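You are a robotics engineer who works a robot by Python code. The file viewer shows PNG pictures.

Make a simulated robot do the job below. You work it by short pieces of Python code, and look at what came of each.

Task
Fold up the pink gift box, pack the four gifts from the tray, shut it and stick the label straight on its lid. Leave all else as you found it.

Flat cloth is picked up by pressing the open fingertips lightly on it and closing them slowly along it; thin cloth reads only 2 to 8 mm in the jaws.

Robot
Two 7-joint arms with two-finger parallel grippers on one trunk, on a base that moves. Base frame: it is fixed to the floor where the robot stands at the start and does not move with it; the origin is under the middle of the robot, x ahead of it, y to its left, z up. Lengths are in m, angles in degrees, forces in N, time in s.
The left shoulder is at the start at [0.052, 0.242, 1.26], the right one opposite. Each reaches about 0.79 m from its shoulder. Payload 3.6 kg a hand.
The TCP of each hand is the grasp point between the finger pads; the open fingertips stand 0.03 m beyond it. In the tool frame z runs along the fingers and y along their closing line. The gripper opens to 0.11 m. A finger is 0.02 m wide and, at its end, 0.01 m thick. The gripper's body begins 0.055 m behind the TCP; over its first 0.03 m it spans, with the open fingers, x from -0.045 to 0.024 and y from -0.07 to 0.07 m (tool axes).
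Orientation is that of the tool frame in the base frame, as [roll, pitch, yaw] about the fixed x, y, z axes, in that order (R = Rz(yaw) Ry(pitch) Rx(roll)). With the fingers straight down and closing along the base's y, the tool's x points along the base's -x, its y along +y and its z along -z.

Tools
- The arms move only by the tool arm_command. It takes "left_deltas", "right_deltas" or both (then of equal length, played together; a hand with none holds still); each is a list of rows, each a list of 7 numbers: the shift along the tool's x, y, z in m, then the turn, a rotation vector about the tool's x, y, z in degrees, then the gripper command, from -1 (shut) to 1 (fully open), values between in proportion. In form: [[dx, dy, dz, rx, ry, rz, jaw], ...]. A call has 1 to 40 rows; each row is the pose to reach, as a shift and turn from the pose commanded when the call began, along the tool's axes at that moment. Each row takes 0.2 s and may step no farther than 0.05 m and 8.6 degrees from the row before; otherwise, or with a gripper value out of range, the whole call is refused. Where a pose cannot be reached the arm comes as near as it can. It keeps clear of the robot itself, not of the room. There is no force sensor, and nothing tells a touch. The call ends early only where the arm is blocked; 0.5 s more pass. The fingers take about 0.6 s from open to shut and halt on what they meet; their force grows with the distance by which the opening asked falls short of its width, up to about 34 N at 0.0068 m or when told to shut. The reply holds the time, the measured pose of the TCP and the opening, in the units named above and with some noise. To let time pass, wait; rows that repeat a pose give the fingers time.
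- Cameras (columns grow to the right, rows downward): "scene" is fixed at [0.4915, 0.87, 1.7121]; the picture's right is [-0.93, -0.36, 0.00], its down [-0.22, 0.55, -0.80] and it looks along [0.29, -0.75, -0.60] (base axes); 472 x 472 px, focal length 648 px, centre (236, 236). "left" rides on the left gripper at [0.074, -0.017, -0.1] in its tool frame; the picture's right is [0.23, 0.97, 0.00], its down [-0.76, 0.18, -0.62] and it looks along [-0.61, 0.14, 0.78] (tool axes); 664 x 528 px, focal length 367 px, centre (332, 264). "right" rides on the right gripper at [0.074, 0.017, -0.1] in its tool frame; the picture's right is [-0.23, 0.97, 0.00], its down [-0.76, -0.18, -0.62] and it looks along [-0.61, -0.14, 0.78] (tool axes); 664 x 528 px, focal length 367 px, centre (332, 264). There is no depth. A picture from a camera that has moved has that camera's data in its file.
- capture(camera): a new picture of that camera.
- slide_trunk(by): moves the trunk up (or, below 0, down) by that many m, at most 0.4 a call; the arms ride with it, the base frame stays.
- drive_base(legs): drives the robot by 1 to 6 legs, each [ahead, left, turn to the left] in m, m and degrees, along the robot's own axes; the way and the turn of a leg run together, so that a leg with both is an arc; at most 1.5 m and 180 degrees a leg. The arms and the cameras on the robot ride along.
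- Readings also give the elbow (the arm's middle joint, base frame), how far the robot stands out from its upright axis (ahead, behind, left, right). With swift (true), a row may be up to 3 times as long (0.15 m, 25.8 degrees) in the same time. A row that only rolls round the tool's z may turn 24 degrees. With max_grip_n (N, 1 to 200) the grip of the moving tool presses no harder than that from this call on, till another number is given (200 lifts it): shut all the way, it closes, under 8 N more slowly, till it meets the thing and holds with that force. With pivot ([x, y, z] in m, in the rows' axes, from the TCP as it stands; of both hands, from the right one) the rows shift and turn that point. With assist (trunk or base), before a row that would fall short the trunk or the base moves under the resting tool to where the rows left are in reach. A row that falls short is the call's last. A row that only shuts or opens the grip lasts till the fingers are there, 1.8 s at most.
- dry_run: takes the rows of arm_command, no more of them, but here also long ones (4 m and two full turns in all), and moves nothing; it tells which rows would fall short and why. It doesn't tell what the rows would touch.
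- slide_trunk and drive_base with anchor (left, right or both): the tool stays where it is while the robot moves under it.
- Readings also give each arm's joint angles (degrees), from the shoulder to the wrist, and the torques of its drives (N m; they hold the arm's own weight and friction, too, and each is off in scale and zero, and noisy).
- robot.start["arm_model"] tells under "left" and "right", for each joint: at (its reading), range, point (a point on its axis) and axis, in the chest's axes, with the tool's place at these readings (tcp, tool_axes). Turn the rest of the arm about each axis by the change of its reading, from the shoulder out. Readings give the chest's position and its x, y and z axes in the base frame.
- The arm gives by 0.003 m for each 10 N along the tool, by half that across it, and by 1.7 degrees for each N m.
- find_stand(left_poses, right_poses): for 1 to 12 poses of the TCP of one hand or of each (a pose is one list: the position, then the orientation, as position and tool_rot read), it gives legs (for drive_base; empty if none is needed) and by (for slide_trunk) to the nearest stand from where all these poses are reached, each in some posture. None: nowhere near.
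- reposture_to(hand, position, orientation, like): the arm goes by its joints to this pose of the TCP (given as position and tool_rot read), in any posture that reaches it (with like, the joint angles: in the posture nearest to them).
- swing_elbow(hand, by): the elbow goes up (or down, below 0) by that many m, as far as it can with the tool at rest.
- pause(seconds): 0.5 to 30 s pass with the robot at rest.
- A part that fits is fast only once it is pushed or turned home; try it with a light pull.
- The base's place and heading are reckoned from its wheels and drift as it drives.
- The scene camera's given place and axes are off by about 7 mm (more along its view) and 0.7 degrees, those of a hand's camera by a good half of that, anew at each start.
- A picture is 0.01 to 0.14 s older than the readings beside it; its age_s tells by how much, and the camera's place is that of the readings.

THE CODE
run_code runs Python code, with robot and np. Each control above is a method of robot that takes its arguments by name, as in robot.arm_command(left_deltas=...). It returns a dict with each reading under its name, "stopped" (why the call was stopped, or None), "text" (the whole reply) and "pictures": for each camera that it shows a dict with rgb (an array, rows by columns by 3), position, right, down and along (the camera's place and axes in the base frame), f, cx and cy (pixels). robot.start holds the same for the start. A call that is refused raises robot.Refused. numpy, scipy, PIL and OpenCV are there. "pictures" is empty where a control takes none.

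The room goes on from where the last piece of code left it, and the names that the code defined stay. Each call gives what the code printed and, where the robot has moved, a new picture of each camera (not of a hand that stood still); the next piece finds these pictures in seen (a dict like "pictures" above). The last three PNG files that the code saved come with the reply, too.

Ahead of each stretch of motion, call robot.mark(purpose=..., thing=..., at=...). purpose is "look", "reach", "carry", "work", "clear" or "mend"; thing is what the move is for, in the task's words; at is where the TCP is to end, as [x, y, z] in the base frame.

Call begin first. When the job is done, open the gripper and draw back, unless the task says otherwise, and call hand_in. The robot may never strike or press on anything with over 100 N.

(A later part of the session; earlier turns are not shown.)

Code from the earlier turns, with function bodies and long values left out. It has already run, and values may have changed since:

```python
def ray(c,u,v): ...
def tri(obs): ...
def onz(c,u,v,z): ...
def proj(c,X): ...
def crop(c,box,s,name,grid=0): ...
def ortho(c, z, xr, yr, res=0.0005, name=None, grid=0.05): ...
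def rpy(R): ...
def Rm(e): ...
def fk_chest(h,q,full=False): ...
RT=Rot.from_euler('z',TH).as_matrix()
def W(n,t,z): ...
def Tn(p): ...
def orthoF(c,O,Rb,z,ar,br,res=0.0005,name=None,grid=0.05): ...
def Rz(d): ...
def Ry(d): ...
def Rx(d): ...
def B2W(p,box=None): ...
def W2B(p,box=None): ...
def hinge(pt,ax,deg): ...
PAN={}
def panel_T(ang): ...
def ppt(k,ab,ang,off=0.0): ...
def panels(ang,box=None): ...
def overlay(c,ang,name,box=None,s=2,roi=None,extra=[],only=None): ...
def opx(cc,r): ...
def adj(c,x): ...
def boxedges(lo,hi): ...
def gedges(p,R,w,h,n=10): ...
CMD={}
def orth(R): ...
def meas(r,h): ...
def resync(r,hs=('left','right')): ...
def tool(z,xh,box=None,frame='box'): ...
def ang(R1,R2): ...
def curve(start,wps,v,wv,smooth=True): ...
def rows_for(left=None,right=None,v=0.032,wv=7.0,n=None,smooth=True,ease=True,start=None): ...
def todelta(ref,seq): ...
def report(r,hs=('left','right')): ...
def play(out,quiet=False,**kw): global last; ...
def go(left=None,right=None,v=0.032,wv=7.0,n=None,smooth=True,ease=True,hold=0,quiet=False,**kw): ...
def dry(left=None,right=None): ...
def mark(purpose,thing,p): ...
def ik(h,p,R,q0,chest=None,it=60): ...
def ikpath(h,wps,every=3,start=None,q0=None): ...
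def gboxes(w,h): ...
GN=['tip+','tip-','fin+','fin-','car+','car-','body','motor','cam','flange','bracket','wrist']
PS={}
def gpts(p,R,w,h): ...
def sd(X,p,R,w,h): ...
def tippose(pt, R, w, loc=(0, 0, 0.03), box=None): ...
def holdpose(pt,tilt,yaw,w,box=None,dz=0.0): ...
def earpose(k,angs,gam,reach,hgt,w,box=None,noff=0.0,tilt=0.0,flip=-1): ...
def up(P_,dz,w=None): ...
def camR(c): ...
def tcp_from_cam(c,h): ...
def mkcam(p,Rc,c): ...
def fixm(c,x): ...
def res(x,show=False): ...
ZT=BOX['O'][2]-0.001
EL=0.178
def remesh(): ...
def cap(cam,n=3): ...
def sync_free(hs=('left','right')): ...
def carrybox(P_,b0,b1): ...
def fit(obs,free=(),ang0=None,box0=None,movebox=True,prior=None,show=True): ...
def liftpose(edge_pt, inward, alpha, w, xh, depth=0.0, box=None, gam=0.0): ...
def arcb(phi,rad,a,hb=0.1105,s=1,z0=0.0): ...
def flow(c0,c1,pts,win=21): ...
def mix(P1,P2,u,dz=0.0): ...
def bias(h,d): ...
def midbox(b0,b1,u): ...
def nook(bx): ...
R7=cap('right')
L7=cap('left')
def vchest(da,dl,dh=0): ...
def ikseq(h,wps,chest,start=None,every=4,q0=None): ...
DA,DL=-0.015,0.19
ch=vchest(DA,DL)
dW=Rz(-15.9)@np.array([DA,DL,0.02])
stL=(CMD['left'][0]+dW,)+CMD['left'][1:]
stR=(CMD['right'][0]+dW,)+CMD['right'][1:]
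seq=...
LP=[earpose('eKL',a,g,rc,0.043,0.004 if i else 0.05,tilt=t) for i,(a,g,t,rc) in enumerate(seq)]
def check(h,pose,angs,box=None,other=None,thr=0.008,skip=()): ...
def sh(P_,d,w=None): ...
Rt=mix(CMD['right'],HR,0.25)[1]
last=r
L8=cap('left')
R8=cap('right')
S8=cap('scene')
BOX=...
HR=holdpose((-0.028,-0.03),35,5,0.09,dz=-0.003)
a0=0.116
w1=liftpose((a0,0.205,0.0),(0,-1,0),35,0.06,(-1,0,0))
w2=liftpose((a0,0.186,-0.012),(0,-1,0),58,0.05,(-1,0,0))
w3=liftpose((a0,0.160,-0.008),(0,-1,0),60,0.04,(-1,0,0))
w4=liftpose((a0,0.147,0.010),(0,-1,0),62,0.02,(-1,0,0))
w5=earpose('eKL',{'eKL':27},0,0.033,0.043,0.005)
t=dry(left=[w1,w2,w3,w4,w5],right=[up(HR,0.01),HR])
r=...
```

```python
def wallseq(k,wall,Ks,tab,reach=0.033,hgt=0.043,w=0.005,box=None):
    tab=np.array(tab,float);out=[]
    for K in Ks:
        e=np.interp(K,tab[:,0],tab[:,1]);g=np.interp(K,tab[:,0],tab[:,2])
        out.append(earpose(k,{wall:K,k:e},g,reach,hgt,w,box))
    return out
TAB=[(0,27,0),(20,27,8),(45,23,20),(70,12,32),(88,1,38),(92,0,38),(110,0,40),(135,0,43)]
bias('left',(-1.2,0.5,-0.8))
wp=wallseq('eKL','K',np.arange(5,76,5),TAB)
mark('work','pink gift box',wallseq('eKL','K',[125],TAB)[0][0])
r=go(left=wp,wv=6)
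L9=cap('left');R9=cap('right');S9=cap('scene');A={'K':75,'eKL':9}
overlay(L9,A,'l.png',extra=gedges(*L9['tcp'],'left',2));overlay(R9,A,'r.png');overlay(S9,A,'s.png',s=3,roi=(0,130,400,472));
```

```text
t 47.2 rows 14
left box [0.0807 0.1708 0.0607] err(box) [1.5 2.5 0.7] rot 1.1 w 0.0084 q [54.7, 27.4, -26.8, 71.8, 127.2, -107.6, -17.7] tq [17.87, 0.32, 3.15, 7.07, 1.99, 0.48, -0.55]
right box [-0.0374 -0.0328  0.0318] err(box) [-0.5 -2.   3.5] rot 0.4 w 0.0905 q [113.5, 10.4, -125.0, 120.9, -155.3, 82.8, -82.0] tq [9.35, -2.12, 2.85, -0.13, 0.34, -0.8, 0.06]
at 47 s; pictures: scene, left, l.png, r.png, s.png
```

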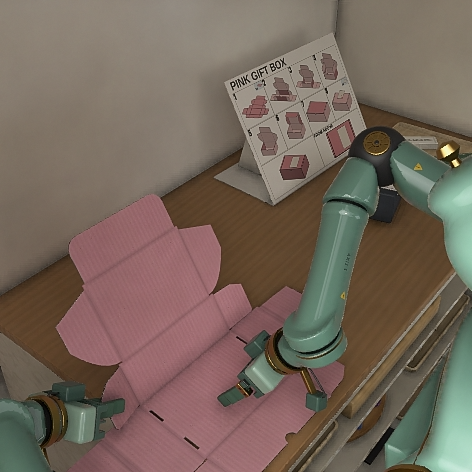

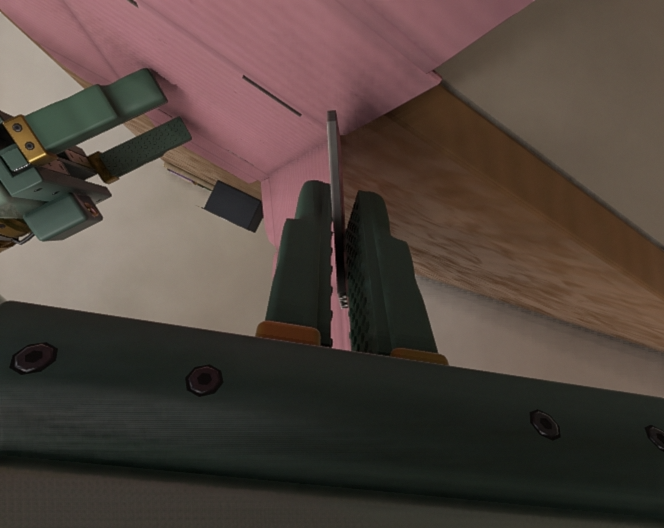

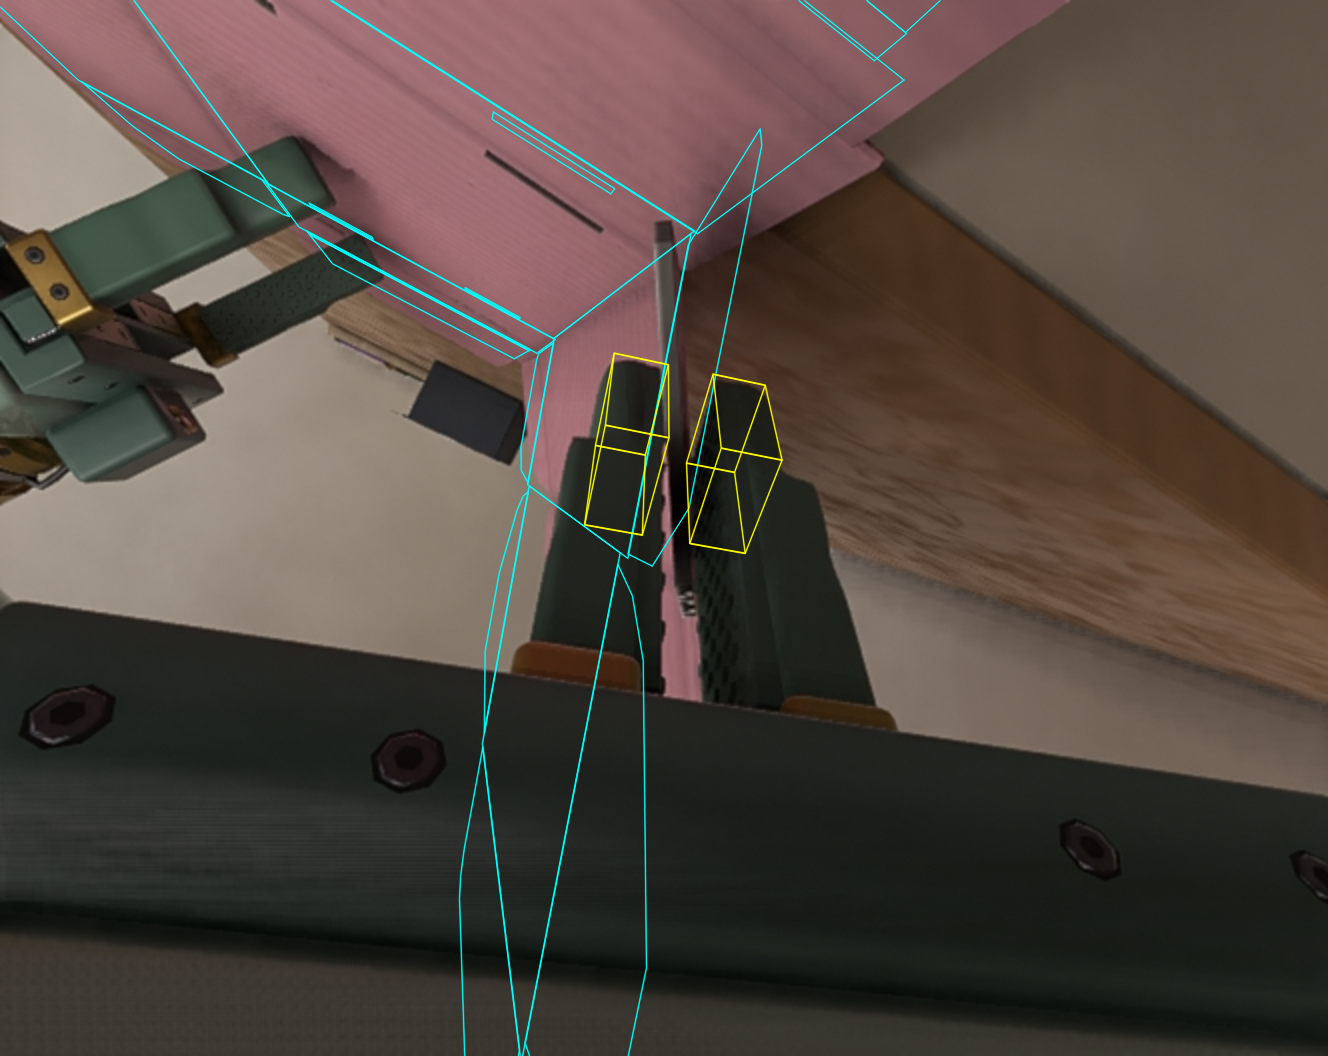

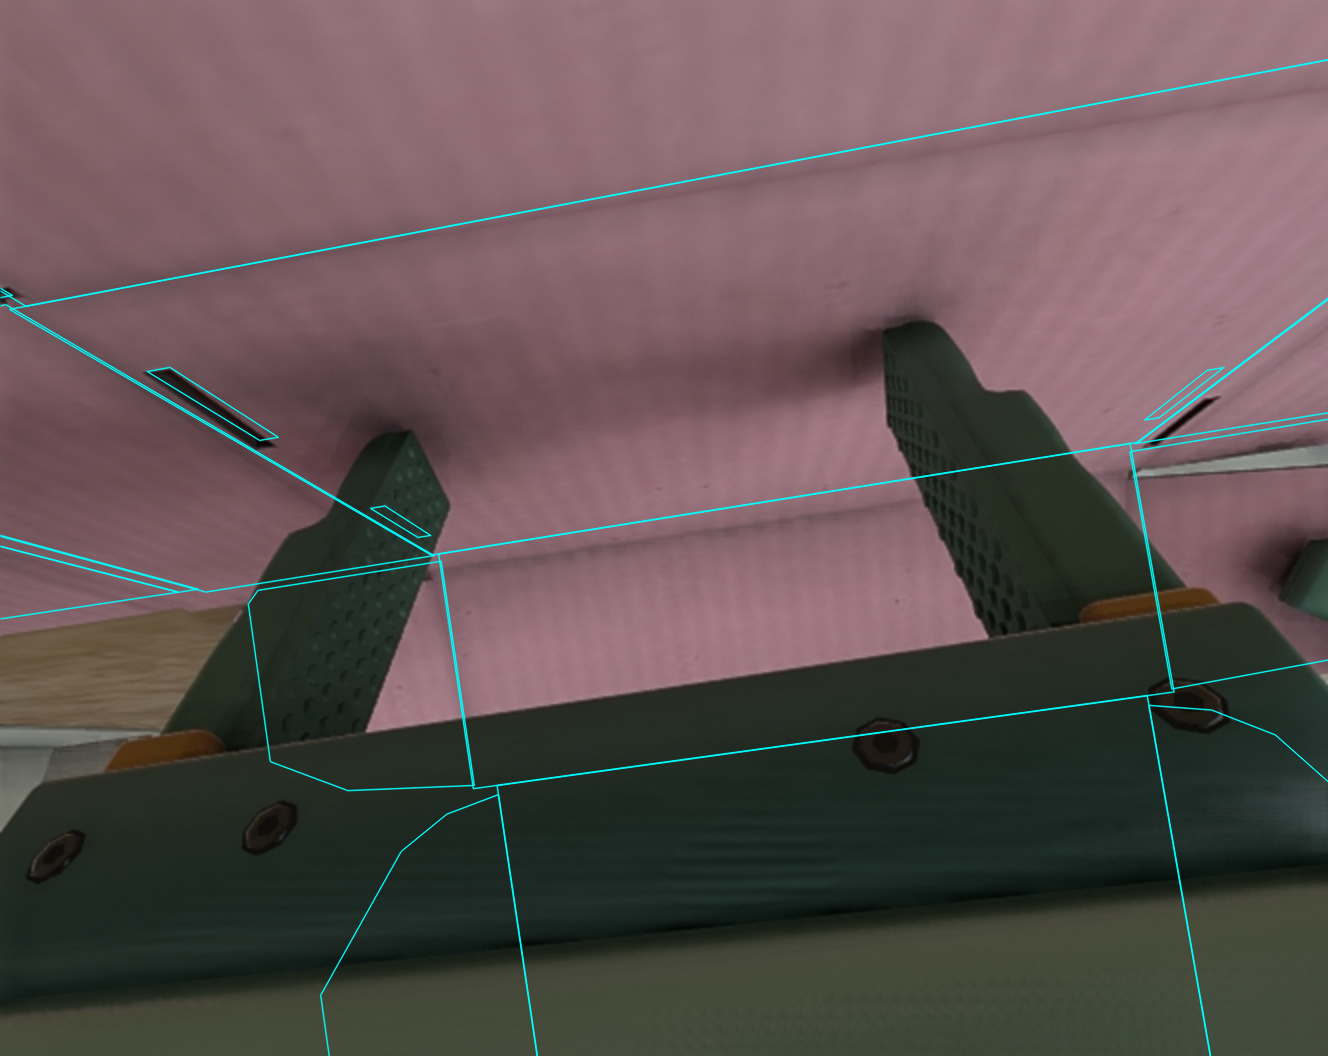

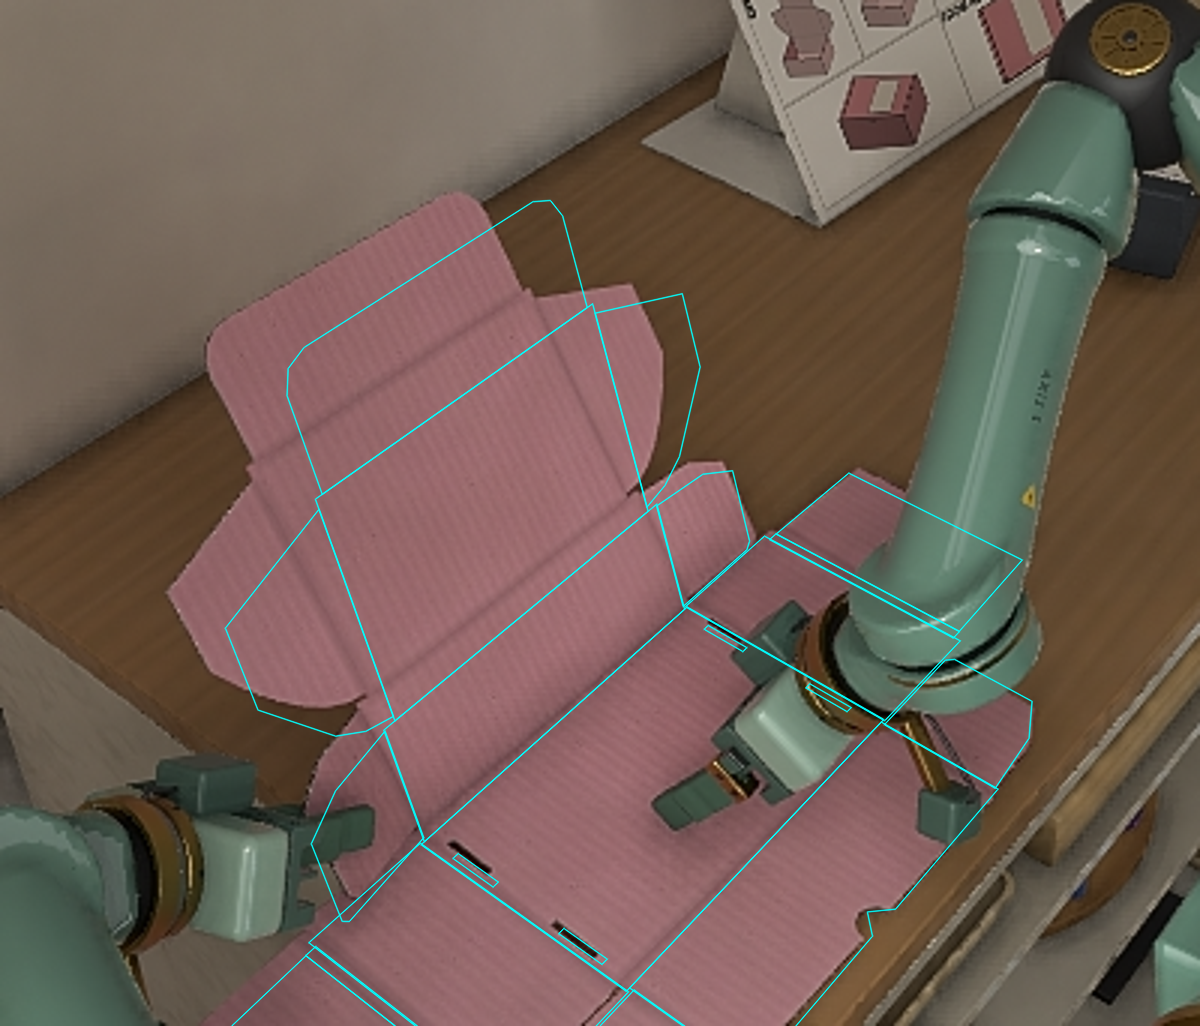

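```python
TAB=[(75,9,34),(90,0,35),(100,-2,35),(135,-2,36)]
for K in (90,105,120,135):
    P_=wallseq('eKL','K',[K],TAB,hgt=0.041)[0];A={'K':K-10,'eKL':-2}
    print(K,check('left',P_,A,other=CMD['right'],skip=('eKL',),thr=0.015),'|',check('right',CMD['right'],A,skip=('base',),thr=0.015))
dry(left=wallseq('eKL','K',[90,105,120,135],TAB,hgt=0.041))
q=ikpath('left',wallseq('eKL','K',[90,105,120,135],TAB,hgt=0.041))
print(Tn(last['left_elbow']))
```

```text
90  | tip+/table -1, tip-/table -1
105  | tip+/table -1, tip-/table -1
120  | tip+/table -1, tip-/table -1
135 body/iL 4 | tip+/table -1, tip-/table -1
every row is in reach
0 [  55.   27.  -26.   71.  127. -109.  -22.] e0.000 elbow [0.47 0.81 0.98] wrist [0.75 0.76 1.03]
3 [  49.   26.  -20.   80.  121. -107.  -39.] e0.000 elbow [0.45 0.81 0.95] wrist [0.73 0.76 1.03]
6 [ 36.  25. -11.  95. 109. -98. -57.] e0.000 elbow [0.4  0.8  0.92] wrist [0.67 0.76 1.01]
9 [ 25.  20.  -3. 103. 101. -90. -76.] e0.000 elbow [0.36 0.78 0.88] wrist [0.63 0.76 0.99]
[0.4687 0.8118 0.9774]
at 47 s; pictures: scene
```

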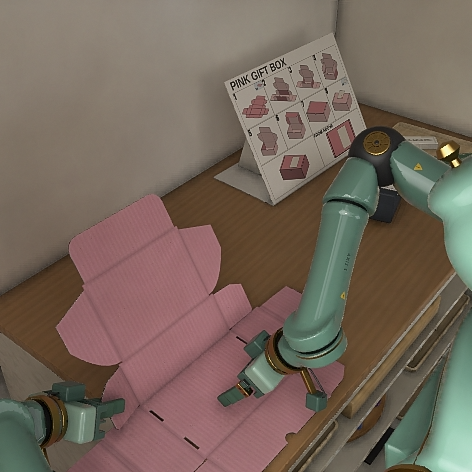

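```python
wp=wallseq('eKL','K',np.arange(80,126,5),TAB,hgt=0.041)
r=go(left=wp,right=[up(CMD['right'],-0.0025),up(CMD['right'],-0.003)+(0.0001,)],wv=5)
L9=cap('left');R9=cap('right');S9=cap('scene');A={'K':115,'eKL':-2}
overlay(L9,A,'l.png',extra=gedges(*L9['tcp'],'left',2));overlay(S9,A,'s.png',s=3,roi=(0,130,400,472));
```

```text
t 49.9 rows 12
left box [0.0423 0.1729 0.0488] err(box) [ 1.7  4.6 -0.3] rot 1.1 w 0.0067 q [31.2, 23.5, -7.1, 99.2, 104.4, -95.0, -63.1] tq [12.55, -1.42, -0.45, 10.24, 3.33, 1.33, -0.43]
right box [-0.0388 -0.0325  0.033 ] err(box) [-1.9 -1.7  7.7] rot 0.5 w 0.0899 q [113.5, 10.7, -125.1, 121.3, -155.8, 82.4, -81.9] tq [7.34, -2.5, 2.56, -0.51, 0.45, -1.16, 0.26]
at 50 s; pictures: scene, left, l.png, s.png
```

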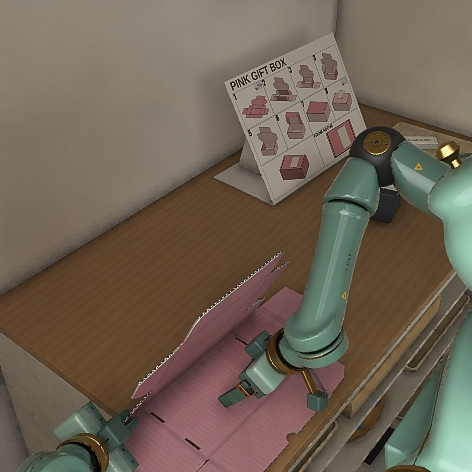

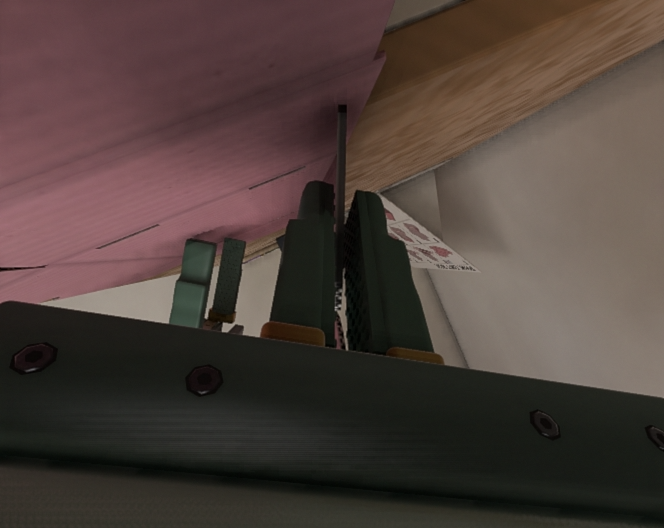

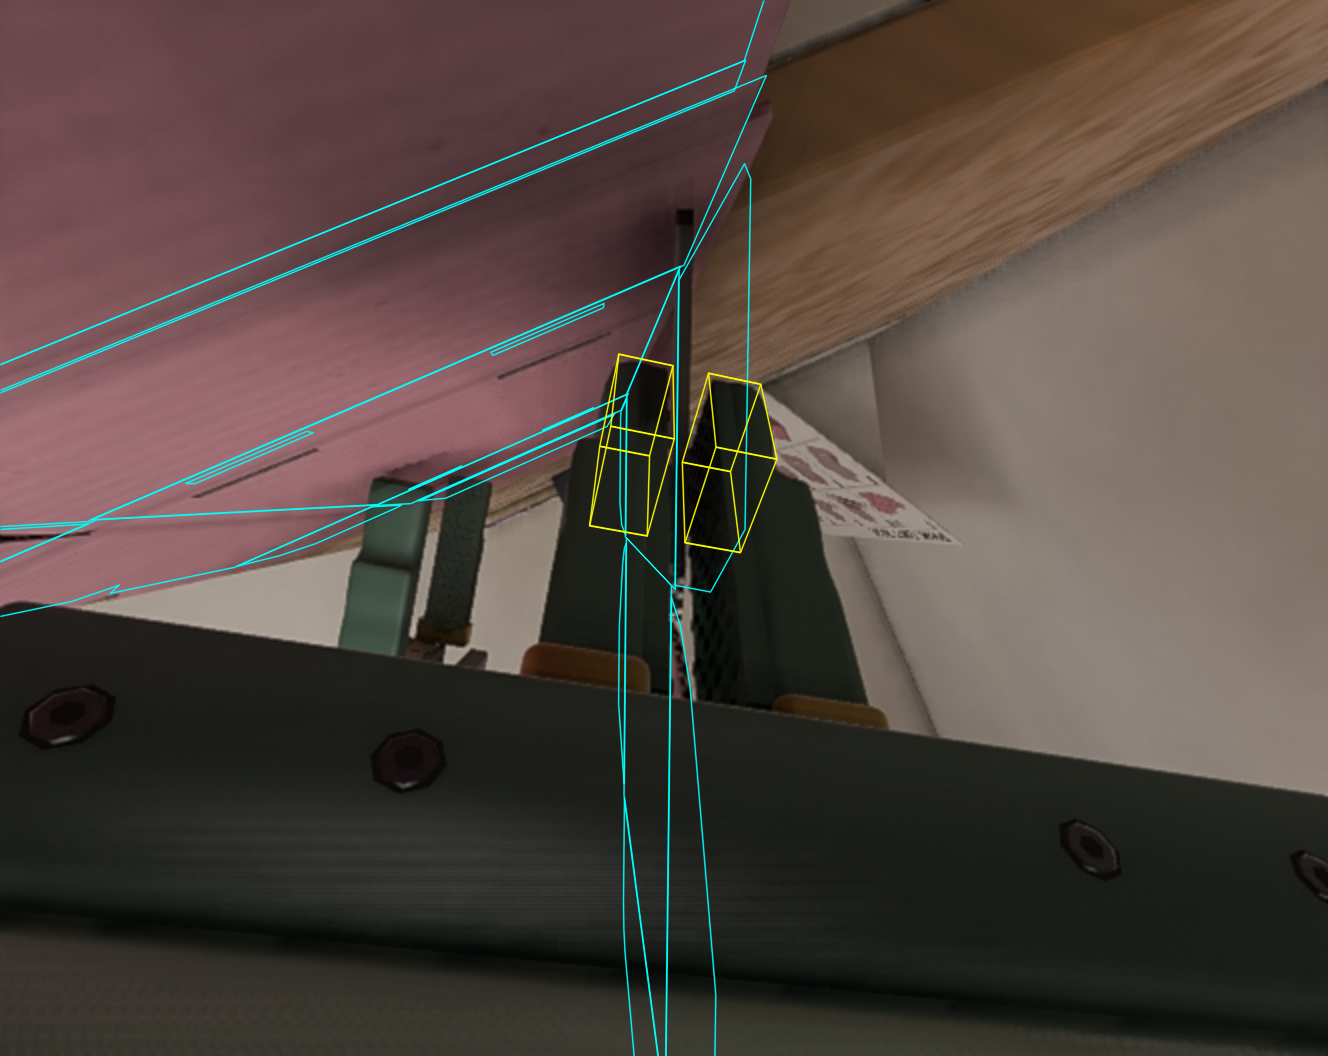

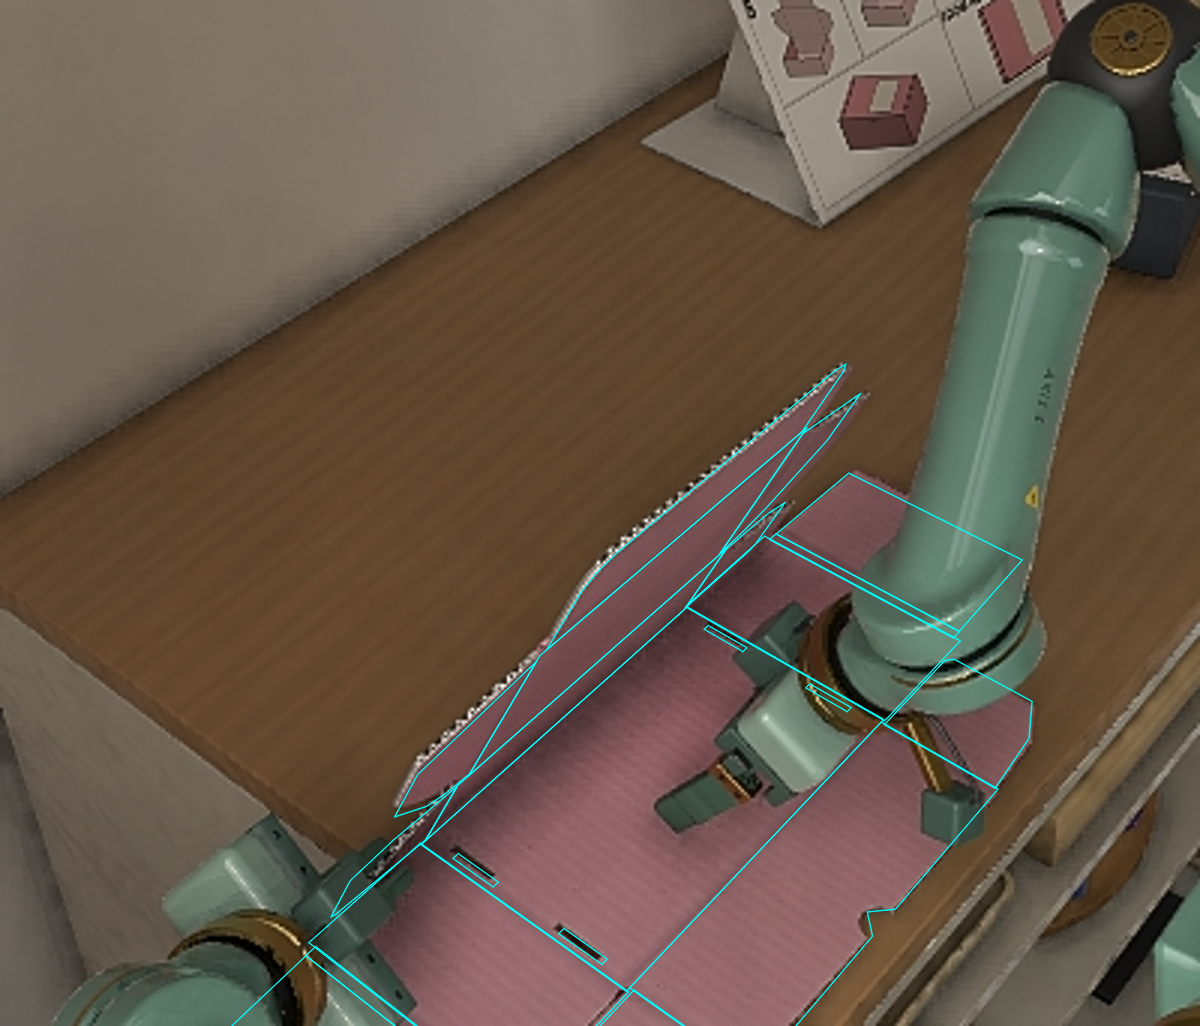

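```python
wp=[earpose('eKL',{'K':K,'eKL':0},35,0.036,0.043,w) for K,w in[(120,0.012),(110,0.018),(100,0.022),(90,0.024)]]
r=go(left=wp,right=[up(CMD['right'],0.002)],wv=5)
L9=cap('left');R9=cap('right');S9=cap('scene');A={'K':90}
overlay(L9,A,'l.png',extra=gedges(*L9['tcp'],'left',2));overlay(S9,A,'s.png',s=3,roi=(0,130,400,472));
```

```text
t 52.7 rows 9
left box [0.0732 0.1711 0.062 ] err(box) [ 0.7 -0.5  1.8] rot 0.4 w 0.0233 q [53.0, 27.4, -24.5, 74.7, 125.9, -109.1, -33.4] tq [15.3, 2.19, 4.29, 4.85, 0.71, 0.72, -0.24]
right box [-0.0398 -0.0305  0.0313] err(box) [-2.8  0.3  4. ] rot 0.2 w 0.0902 q [113.2, 10.2, -125.0, 120.7, -155.2, 82.4, -82.2] tq [10.31, -0.87, 3.15, -1.96, -0.14, -0.43, 0.21]
at 53 s; pictures: scene, left, l.png, s.png
```

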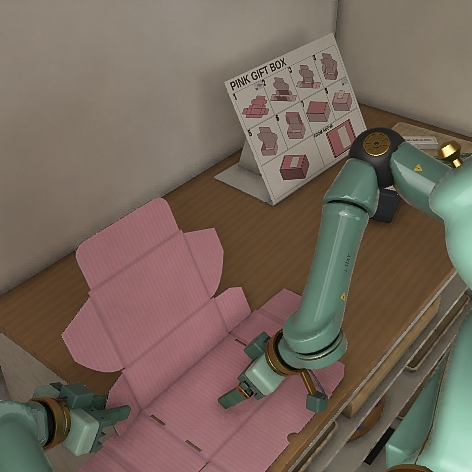

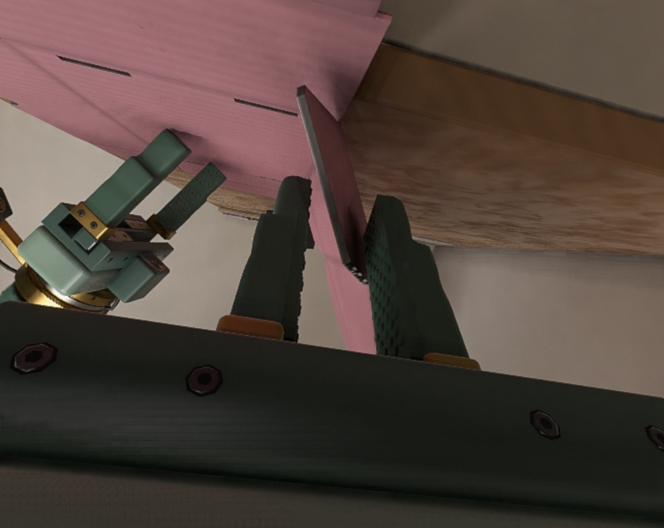

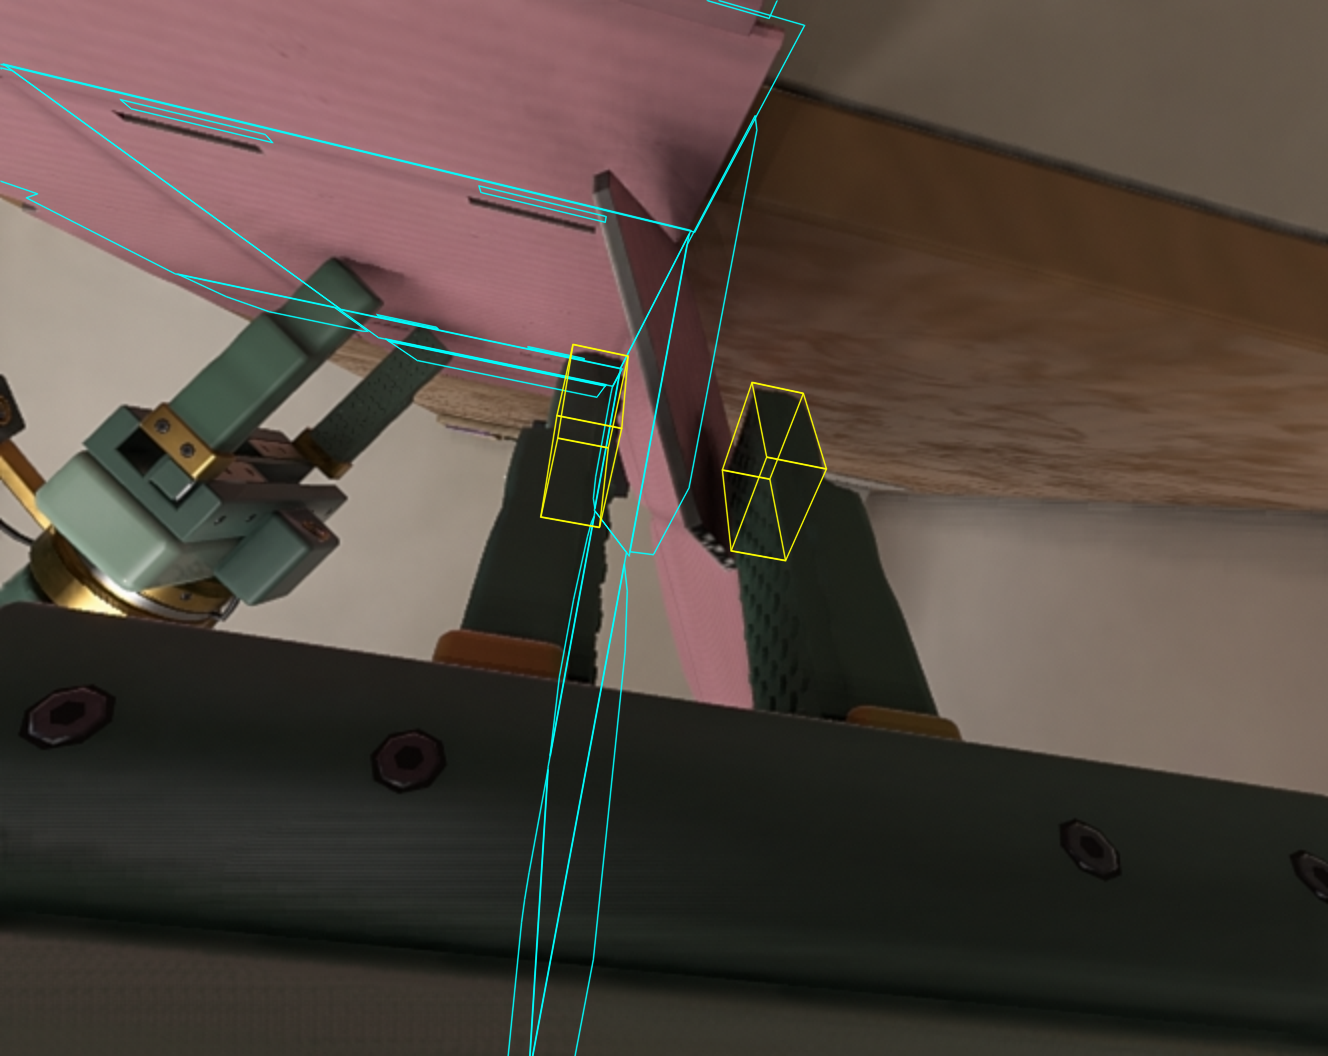

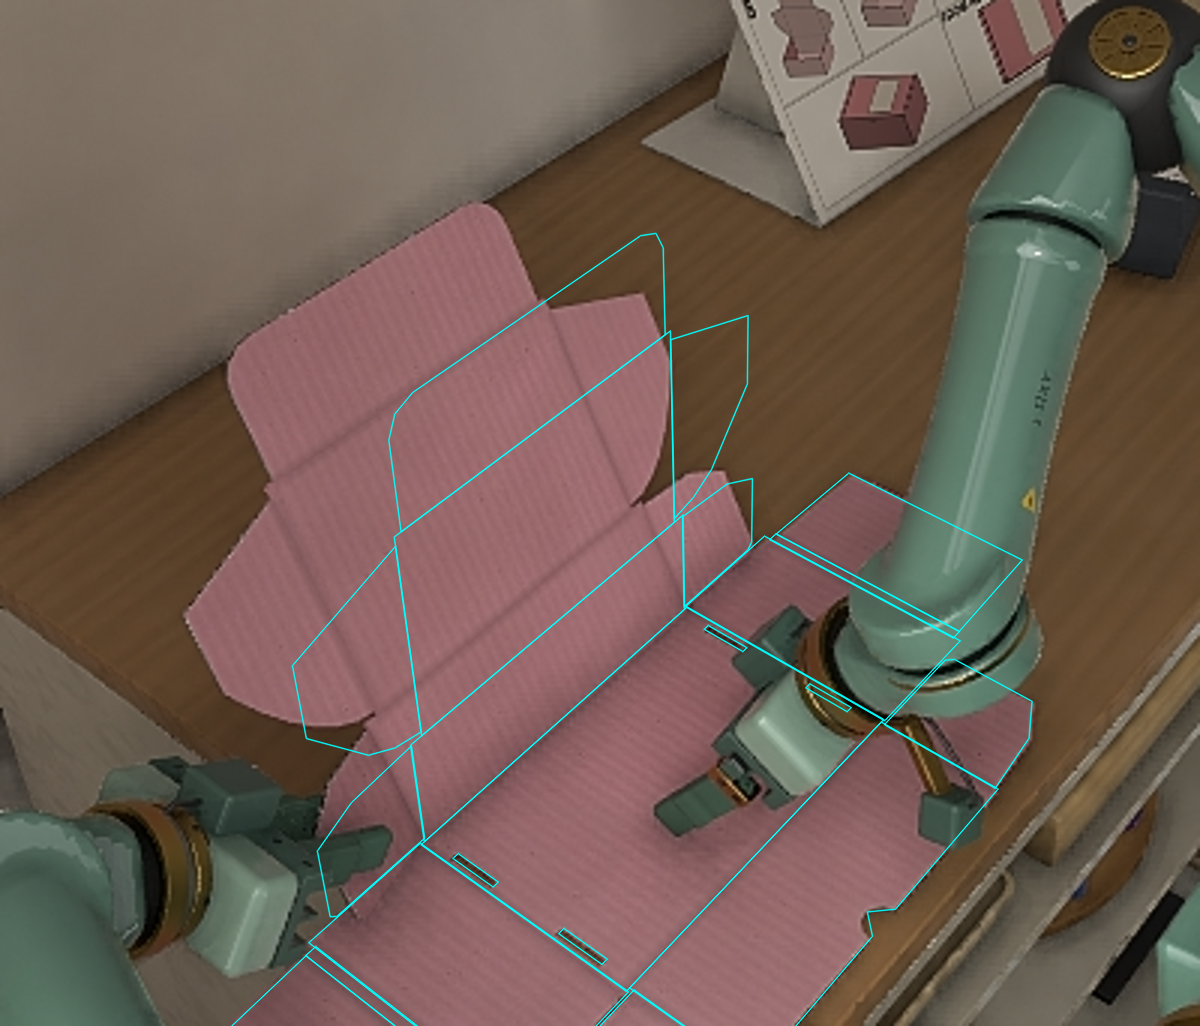

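```python
def sp(x,y,s=3,roi=(0,130)): return (roi[0]+x/s,roi[1]+y/s)
_,A=fit([(S9,'dL',(.26,.172),sp(186,616)),(S9,'dL',(.21,.172),sp(224,693)),(S9,'dR',(.26,-.172),sp(643,294)),(S9,'lid',(.29,.103),sp(267,489)),(S9,'lid',(.29,-.103),sp(546,302)),(S9,'eKR',(.132,-EL),sp(724,472)),(S9,'K',(.15,-.111),sp(645,503)),(S9,'K',(.15,.111),sp(366,726)),(L9,'eKL',(.079,EL),(300.5,96),0),(L9,'eKL',(.132,EL),(347,265),0)],free=['K','lid','eKL'],ang0={'K':70},movebox=False)
overlay(L9,A,'l.png',extra=gedges(*L9['tcp'],'left',2));overlay(S9,A,'s.png',s=3,roi=(0,130,400,472));
print(check('left',L9['tcp'],A))
```

```text
box [0.6706 0.4379 0.8619] -17.01 shift [ 0.0002 -0.0002] {'K': 62.9, 'lid': 2.2, 'eKL': 23.6} res [0.2 2.6 1.5 0.5 1.  2.1 2.4 0.7 1.8 1.7]
tip+/eKL 0, tip-/eKL 6, fin+/eKL 2, fin-/eKL 7
at 53 s; pictures: l.png, s.png
```

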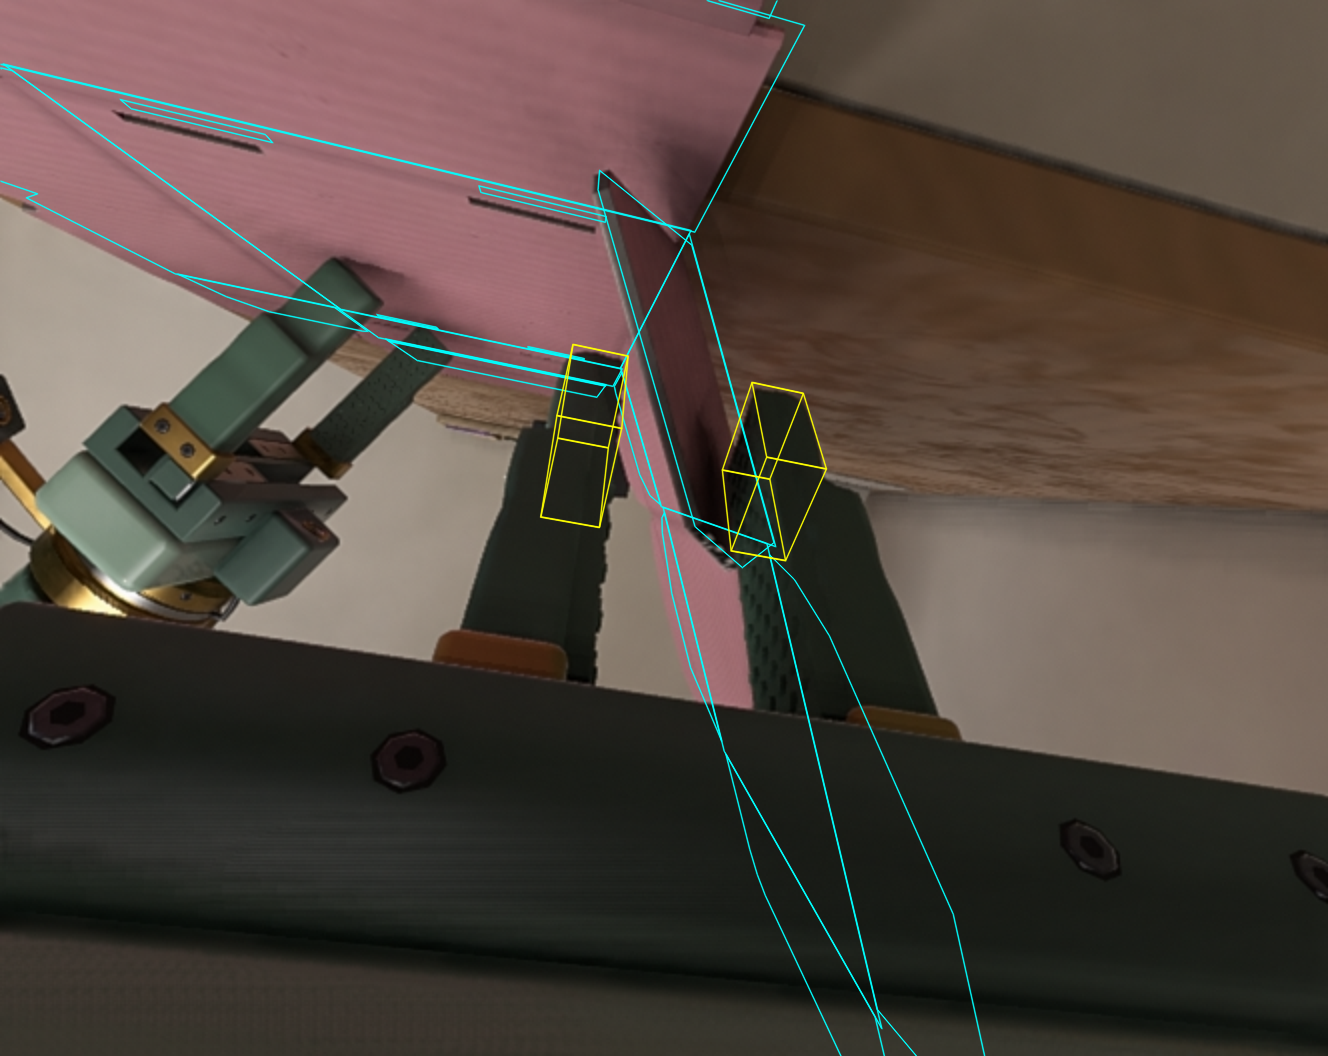

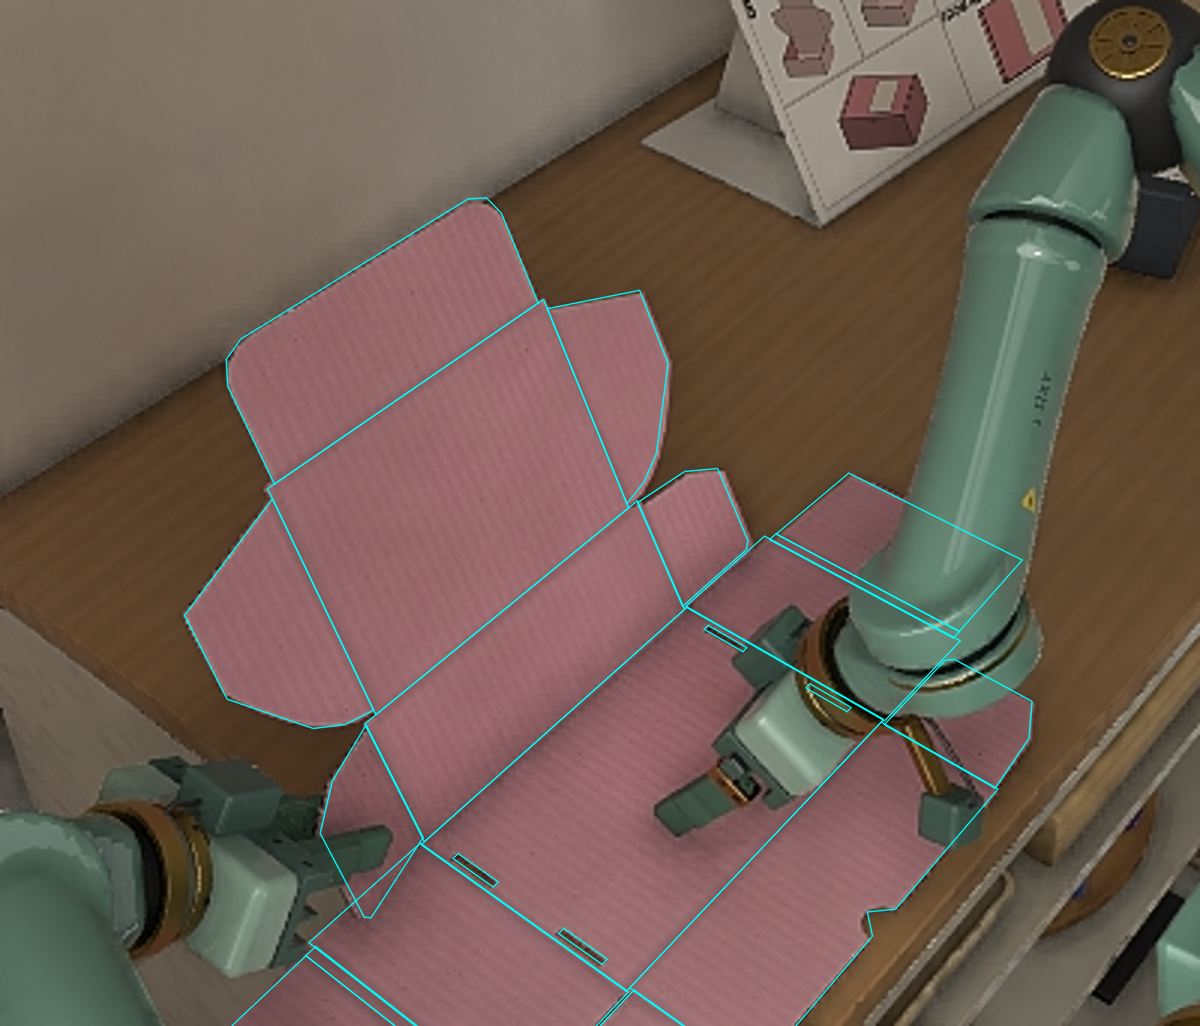

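```python
def lidrest(K,hold):
    for l in np.arange(0,-80,-2):
        T=panel_T({'K':K,'lid':l})
        if min(min(sd(B2W((PS[k]@T[k].T)[:,:3]),*hold[:3],'right')) for k in('lid','tuck','dR'))>0.001: return l
    return l
G=28
TAB=[(70,15,G),(88,2,G),(100,-5,G),(120,-18,G),(140,-32,G),(170,-48,G)]
for K in (72,90,105,120,135,150,165):
    P_=wallseq('eKL','K',[K],TAB,hgt=0.045,w=0.004)[0];A={'K':K-5,'eKL':np.interp(K,*np.array(TAB).T[:2]),'lid':lidrest(K-5,CMD['right'])}
    print(A,check('left',P_,A,other=CMD['right'],skip=('eKL',),thr=0.015),'|',check('right',CMD['right'],A,skip=('base',),thr=0.005))
wp=wallseq('eKL','K',[72,90,105,120,135,150,165],TAB,hgt=0.045,w=0.004)
dry(left=wp);q=ikpath('left',wp)
```

```text
{'K': 67, 'eKL': np.float64(13.555555555555555), 'lid': np.int64(0)}  | tip+/table -2, tip-/table -2
{'K': 85, 'eKL': np.float64(0.8333333333333333), 'lid': np.int64(0)}  | tip+/table -2, tip-/table -2
{'K': 100, 'eKL': np.float64(-8.25), 'lid': np.int64(0)}  | tip+/table -2, tip-/table -2
{'K': 115, 'eKL': np.float64(-18.0), 'lid': np.int64(0)}  | tip+/table -2, tip-/table -2
{'K': 130, 'eKL': np.float64(-28.5), 'lid': np.int64(-4)}  | tip+/table -2, tip-/table -2
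{'K': 145, 'eKL': np.float64(-37.333333333333336), 'lid': np.int64(-24)}  | wrist/tuck 3, tip+/table -2, tip-/table -2
{'K': 160, 'eKL': np.float64(-45.333333333333336), 'lid': np.int64(-48)} motor/dL -0 | motor/lid 2, tip+/table -2, tip-/table -2
every row is in reach
0 [  53.   27.  -24.   74.  126. -108.  -31.] e0.000 elbow [0.46 0.81 0.97] wrist [0.74 0.77 1.03]
3 [  51.   28.  -25.   75.  126. -102.  -19.] e0.000 elbow [0.46 0.81 0.97] wrist [0.74 0.77 1.02]
6 [  50.   26.  -20.   73.  129. -108.  -38.] e0.000 elbow [0.46 0.8  0.96] wrist [0.74 0.78 1.01]
9 [  49.   24.  -18.   75.  127. -112.  -55.] e0.000 elbow [0.45 0.8  0.95] wrist [0.74 0.77 1.02]
12 [  47.   24.  -16.   81.  123. -115.  -69.] e0.000 elbow [0.45 0.8  0.95] wrist [0.73 0.76 1.03]
15 [  44.   23.  -15.   92.  114. -116.  -81.] e0.000 elbow [0.44 0.79 0.94] wrist [0.7  0.74 1.05]
18 [  37.   22.  -13.  105.   99. -113.  -93.] e0.000 elbow [0.41 0.79 0.91] wrist [0.65 0.71 1.06]
19 [  35.   21.  -13.  108.   96. -112.  -96.] e0.000 elbow [0.41 0.78 0.91] wrist [0.64 0.71 1.06]
at 53 s; pictures: scene
```

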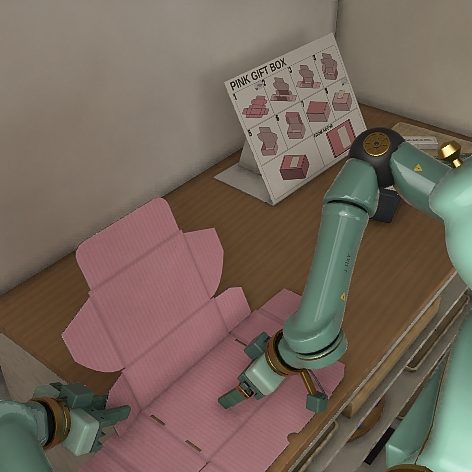

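```python
G=25
TAB=[(66,20,G),(88,3,G),(100,-5,G),(120,-18,G),(140,-32,G),(170,-48,G)]
for K in (80,90,100,165):
    P_=wallseq('eKL','K',[K],TAB,hgt=0.045,w=0.004)[0];A={'K':K-5,'eKL':np.interp(K,*np.array(TAB).T[:2]),'lid':lidrest(K-5,CMD['right'])}
    print(check('left',P_,A,other=CMD['right'],skip=('eKL',),thr=0.015))
wp=[earpose('eKL',{'K':70,'eKL':18},G,0.035,0.045,0.014)]+wallseq('eKL','K',np.arange(70,166,5),TAB,hgt=0.045,w=0.004,reach=0.035)
mark('work','pink gift box',wp[-1][0])
r=go(left=wp,right=[up(CMD['right'],-0.0015)],wv=6)
L9=cap('left');R9=cap('right');S9=cap('scene');A={'K':158,'eKL':-45,'lid':-44}
overlay(L9,A,'l.png',extra=gedges(*L9['tcp'],'left',2));overlay(S9,A,'s.png',s=3,roi=(0,130,400,472));
```

```text
motor/dL 5
t 58.3 rows 25
left box [0.0308 0.1596 0.0626] err(box) [2.4 5.  4.6] rot 1.4 w 0.0073 q [37.3, 19.4, -10.0, 105.0, 99.9, -117.6, -94.0] tq [4.23, -1.57, -4.11, 4.32, 2.07, -0.47, -0.51]
right box [-0.0389 -0.0312  0.0299] err(box) [-2.  -0.5  4.1] rot 0.6 w 0.0903 q [113.2, 10.2, -125.2, 120.9, -155.7, 82.4, -81.9] tq [9.06, -1.61, 3.0, -2.23, 0.14, -0.62, 0.35]
at 59 s; pictures: scene, left, l.png, s.png
```

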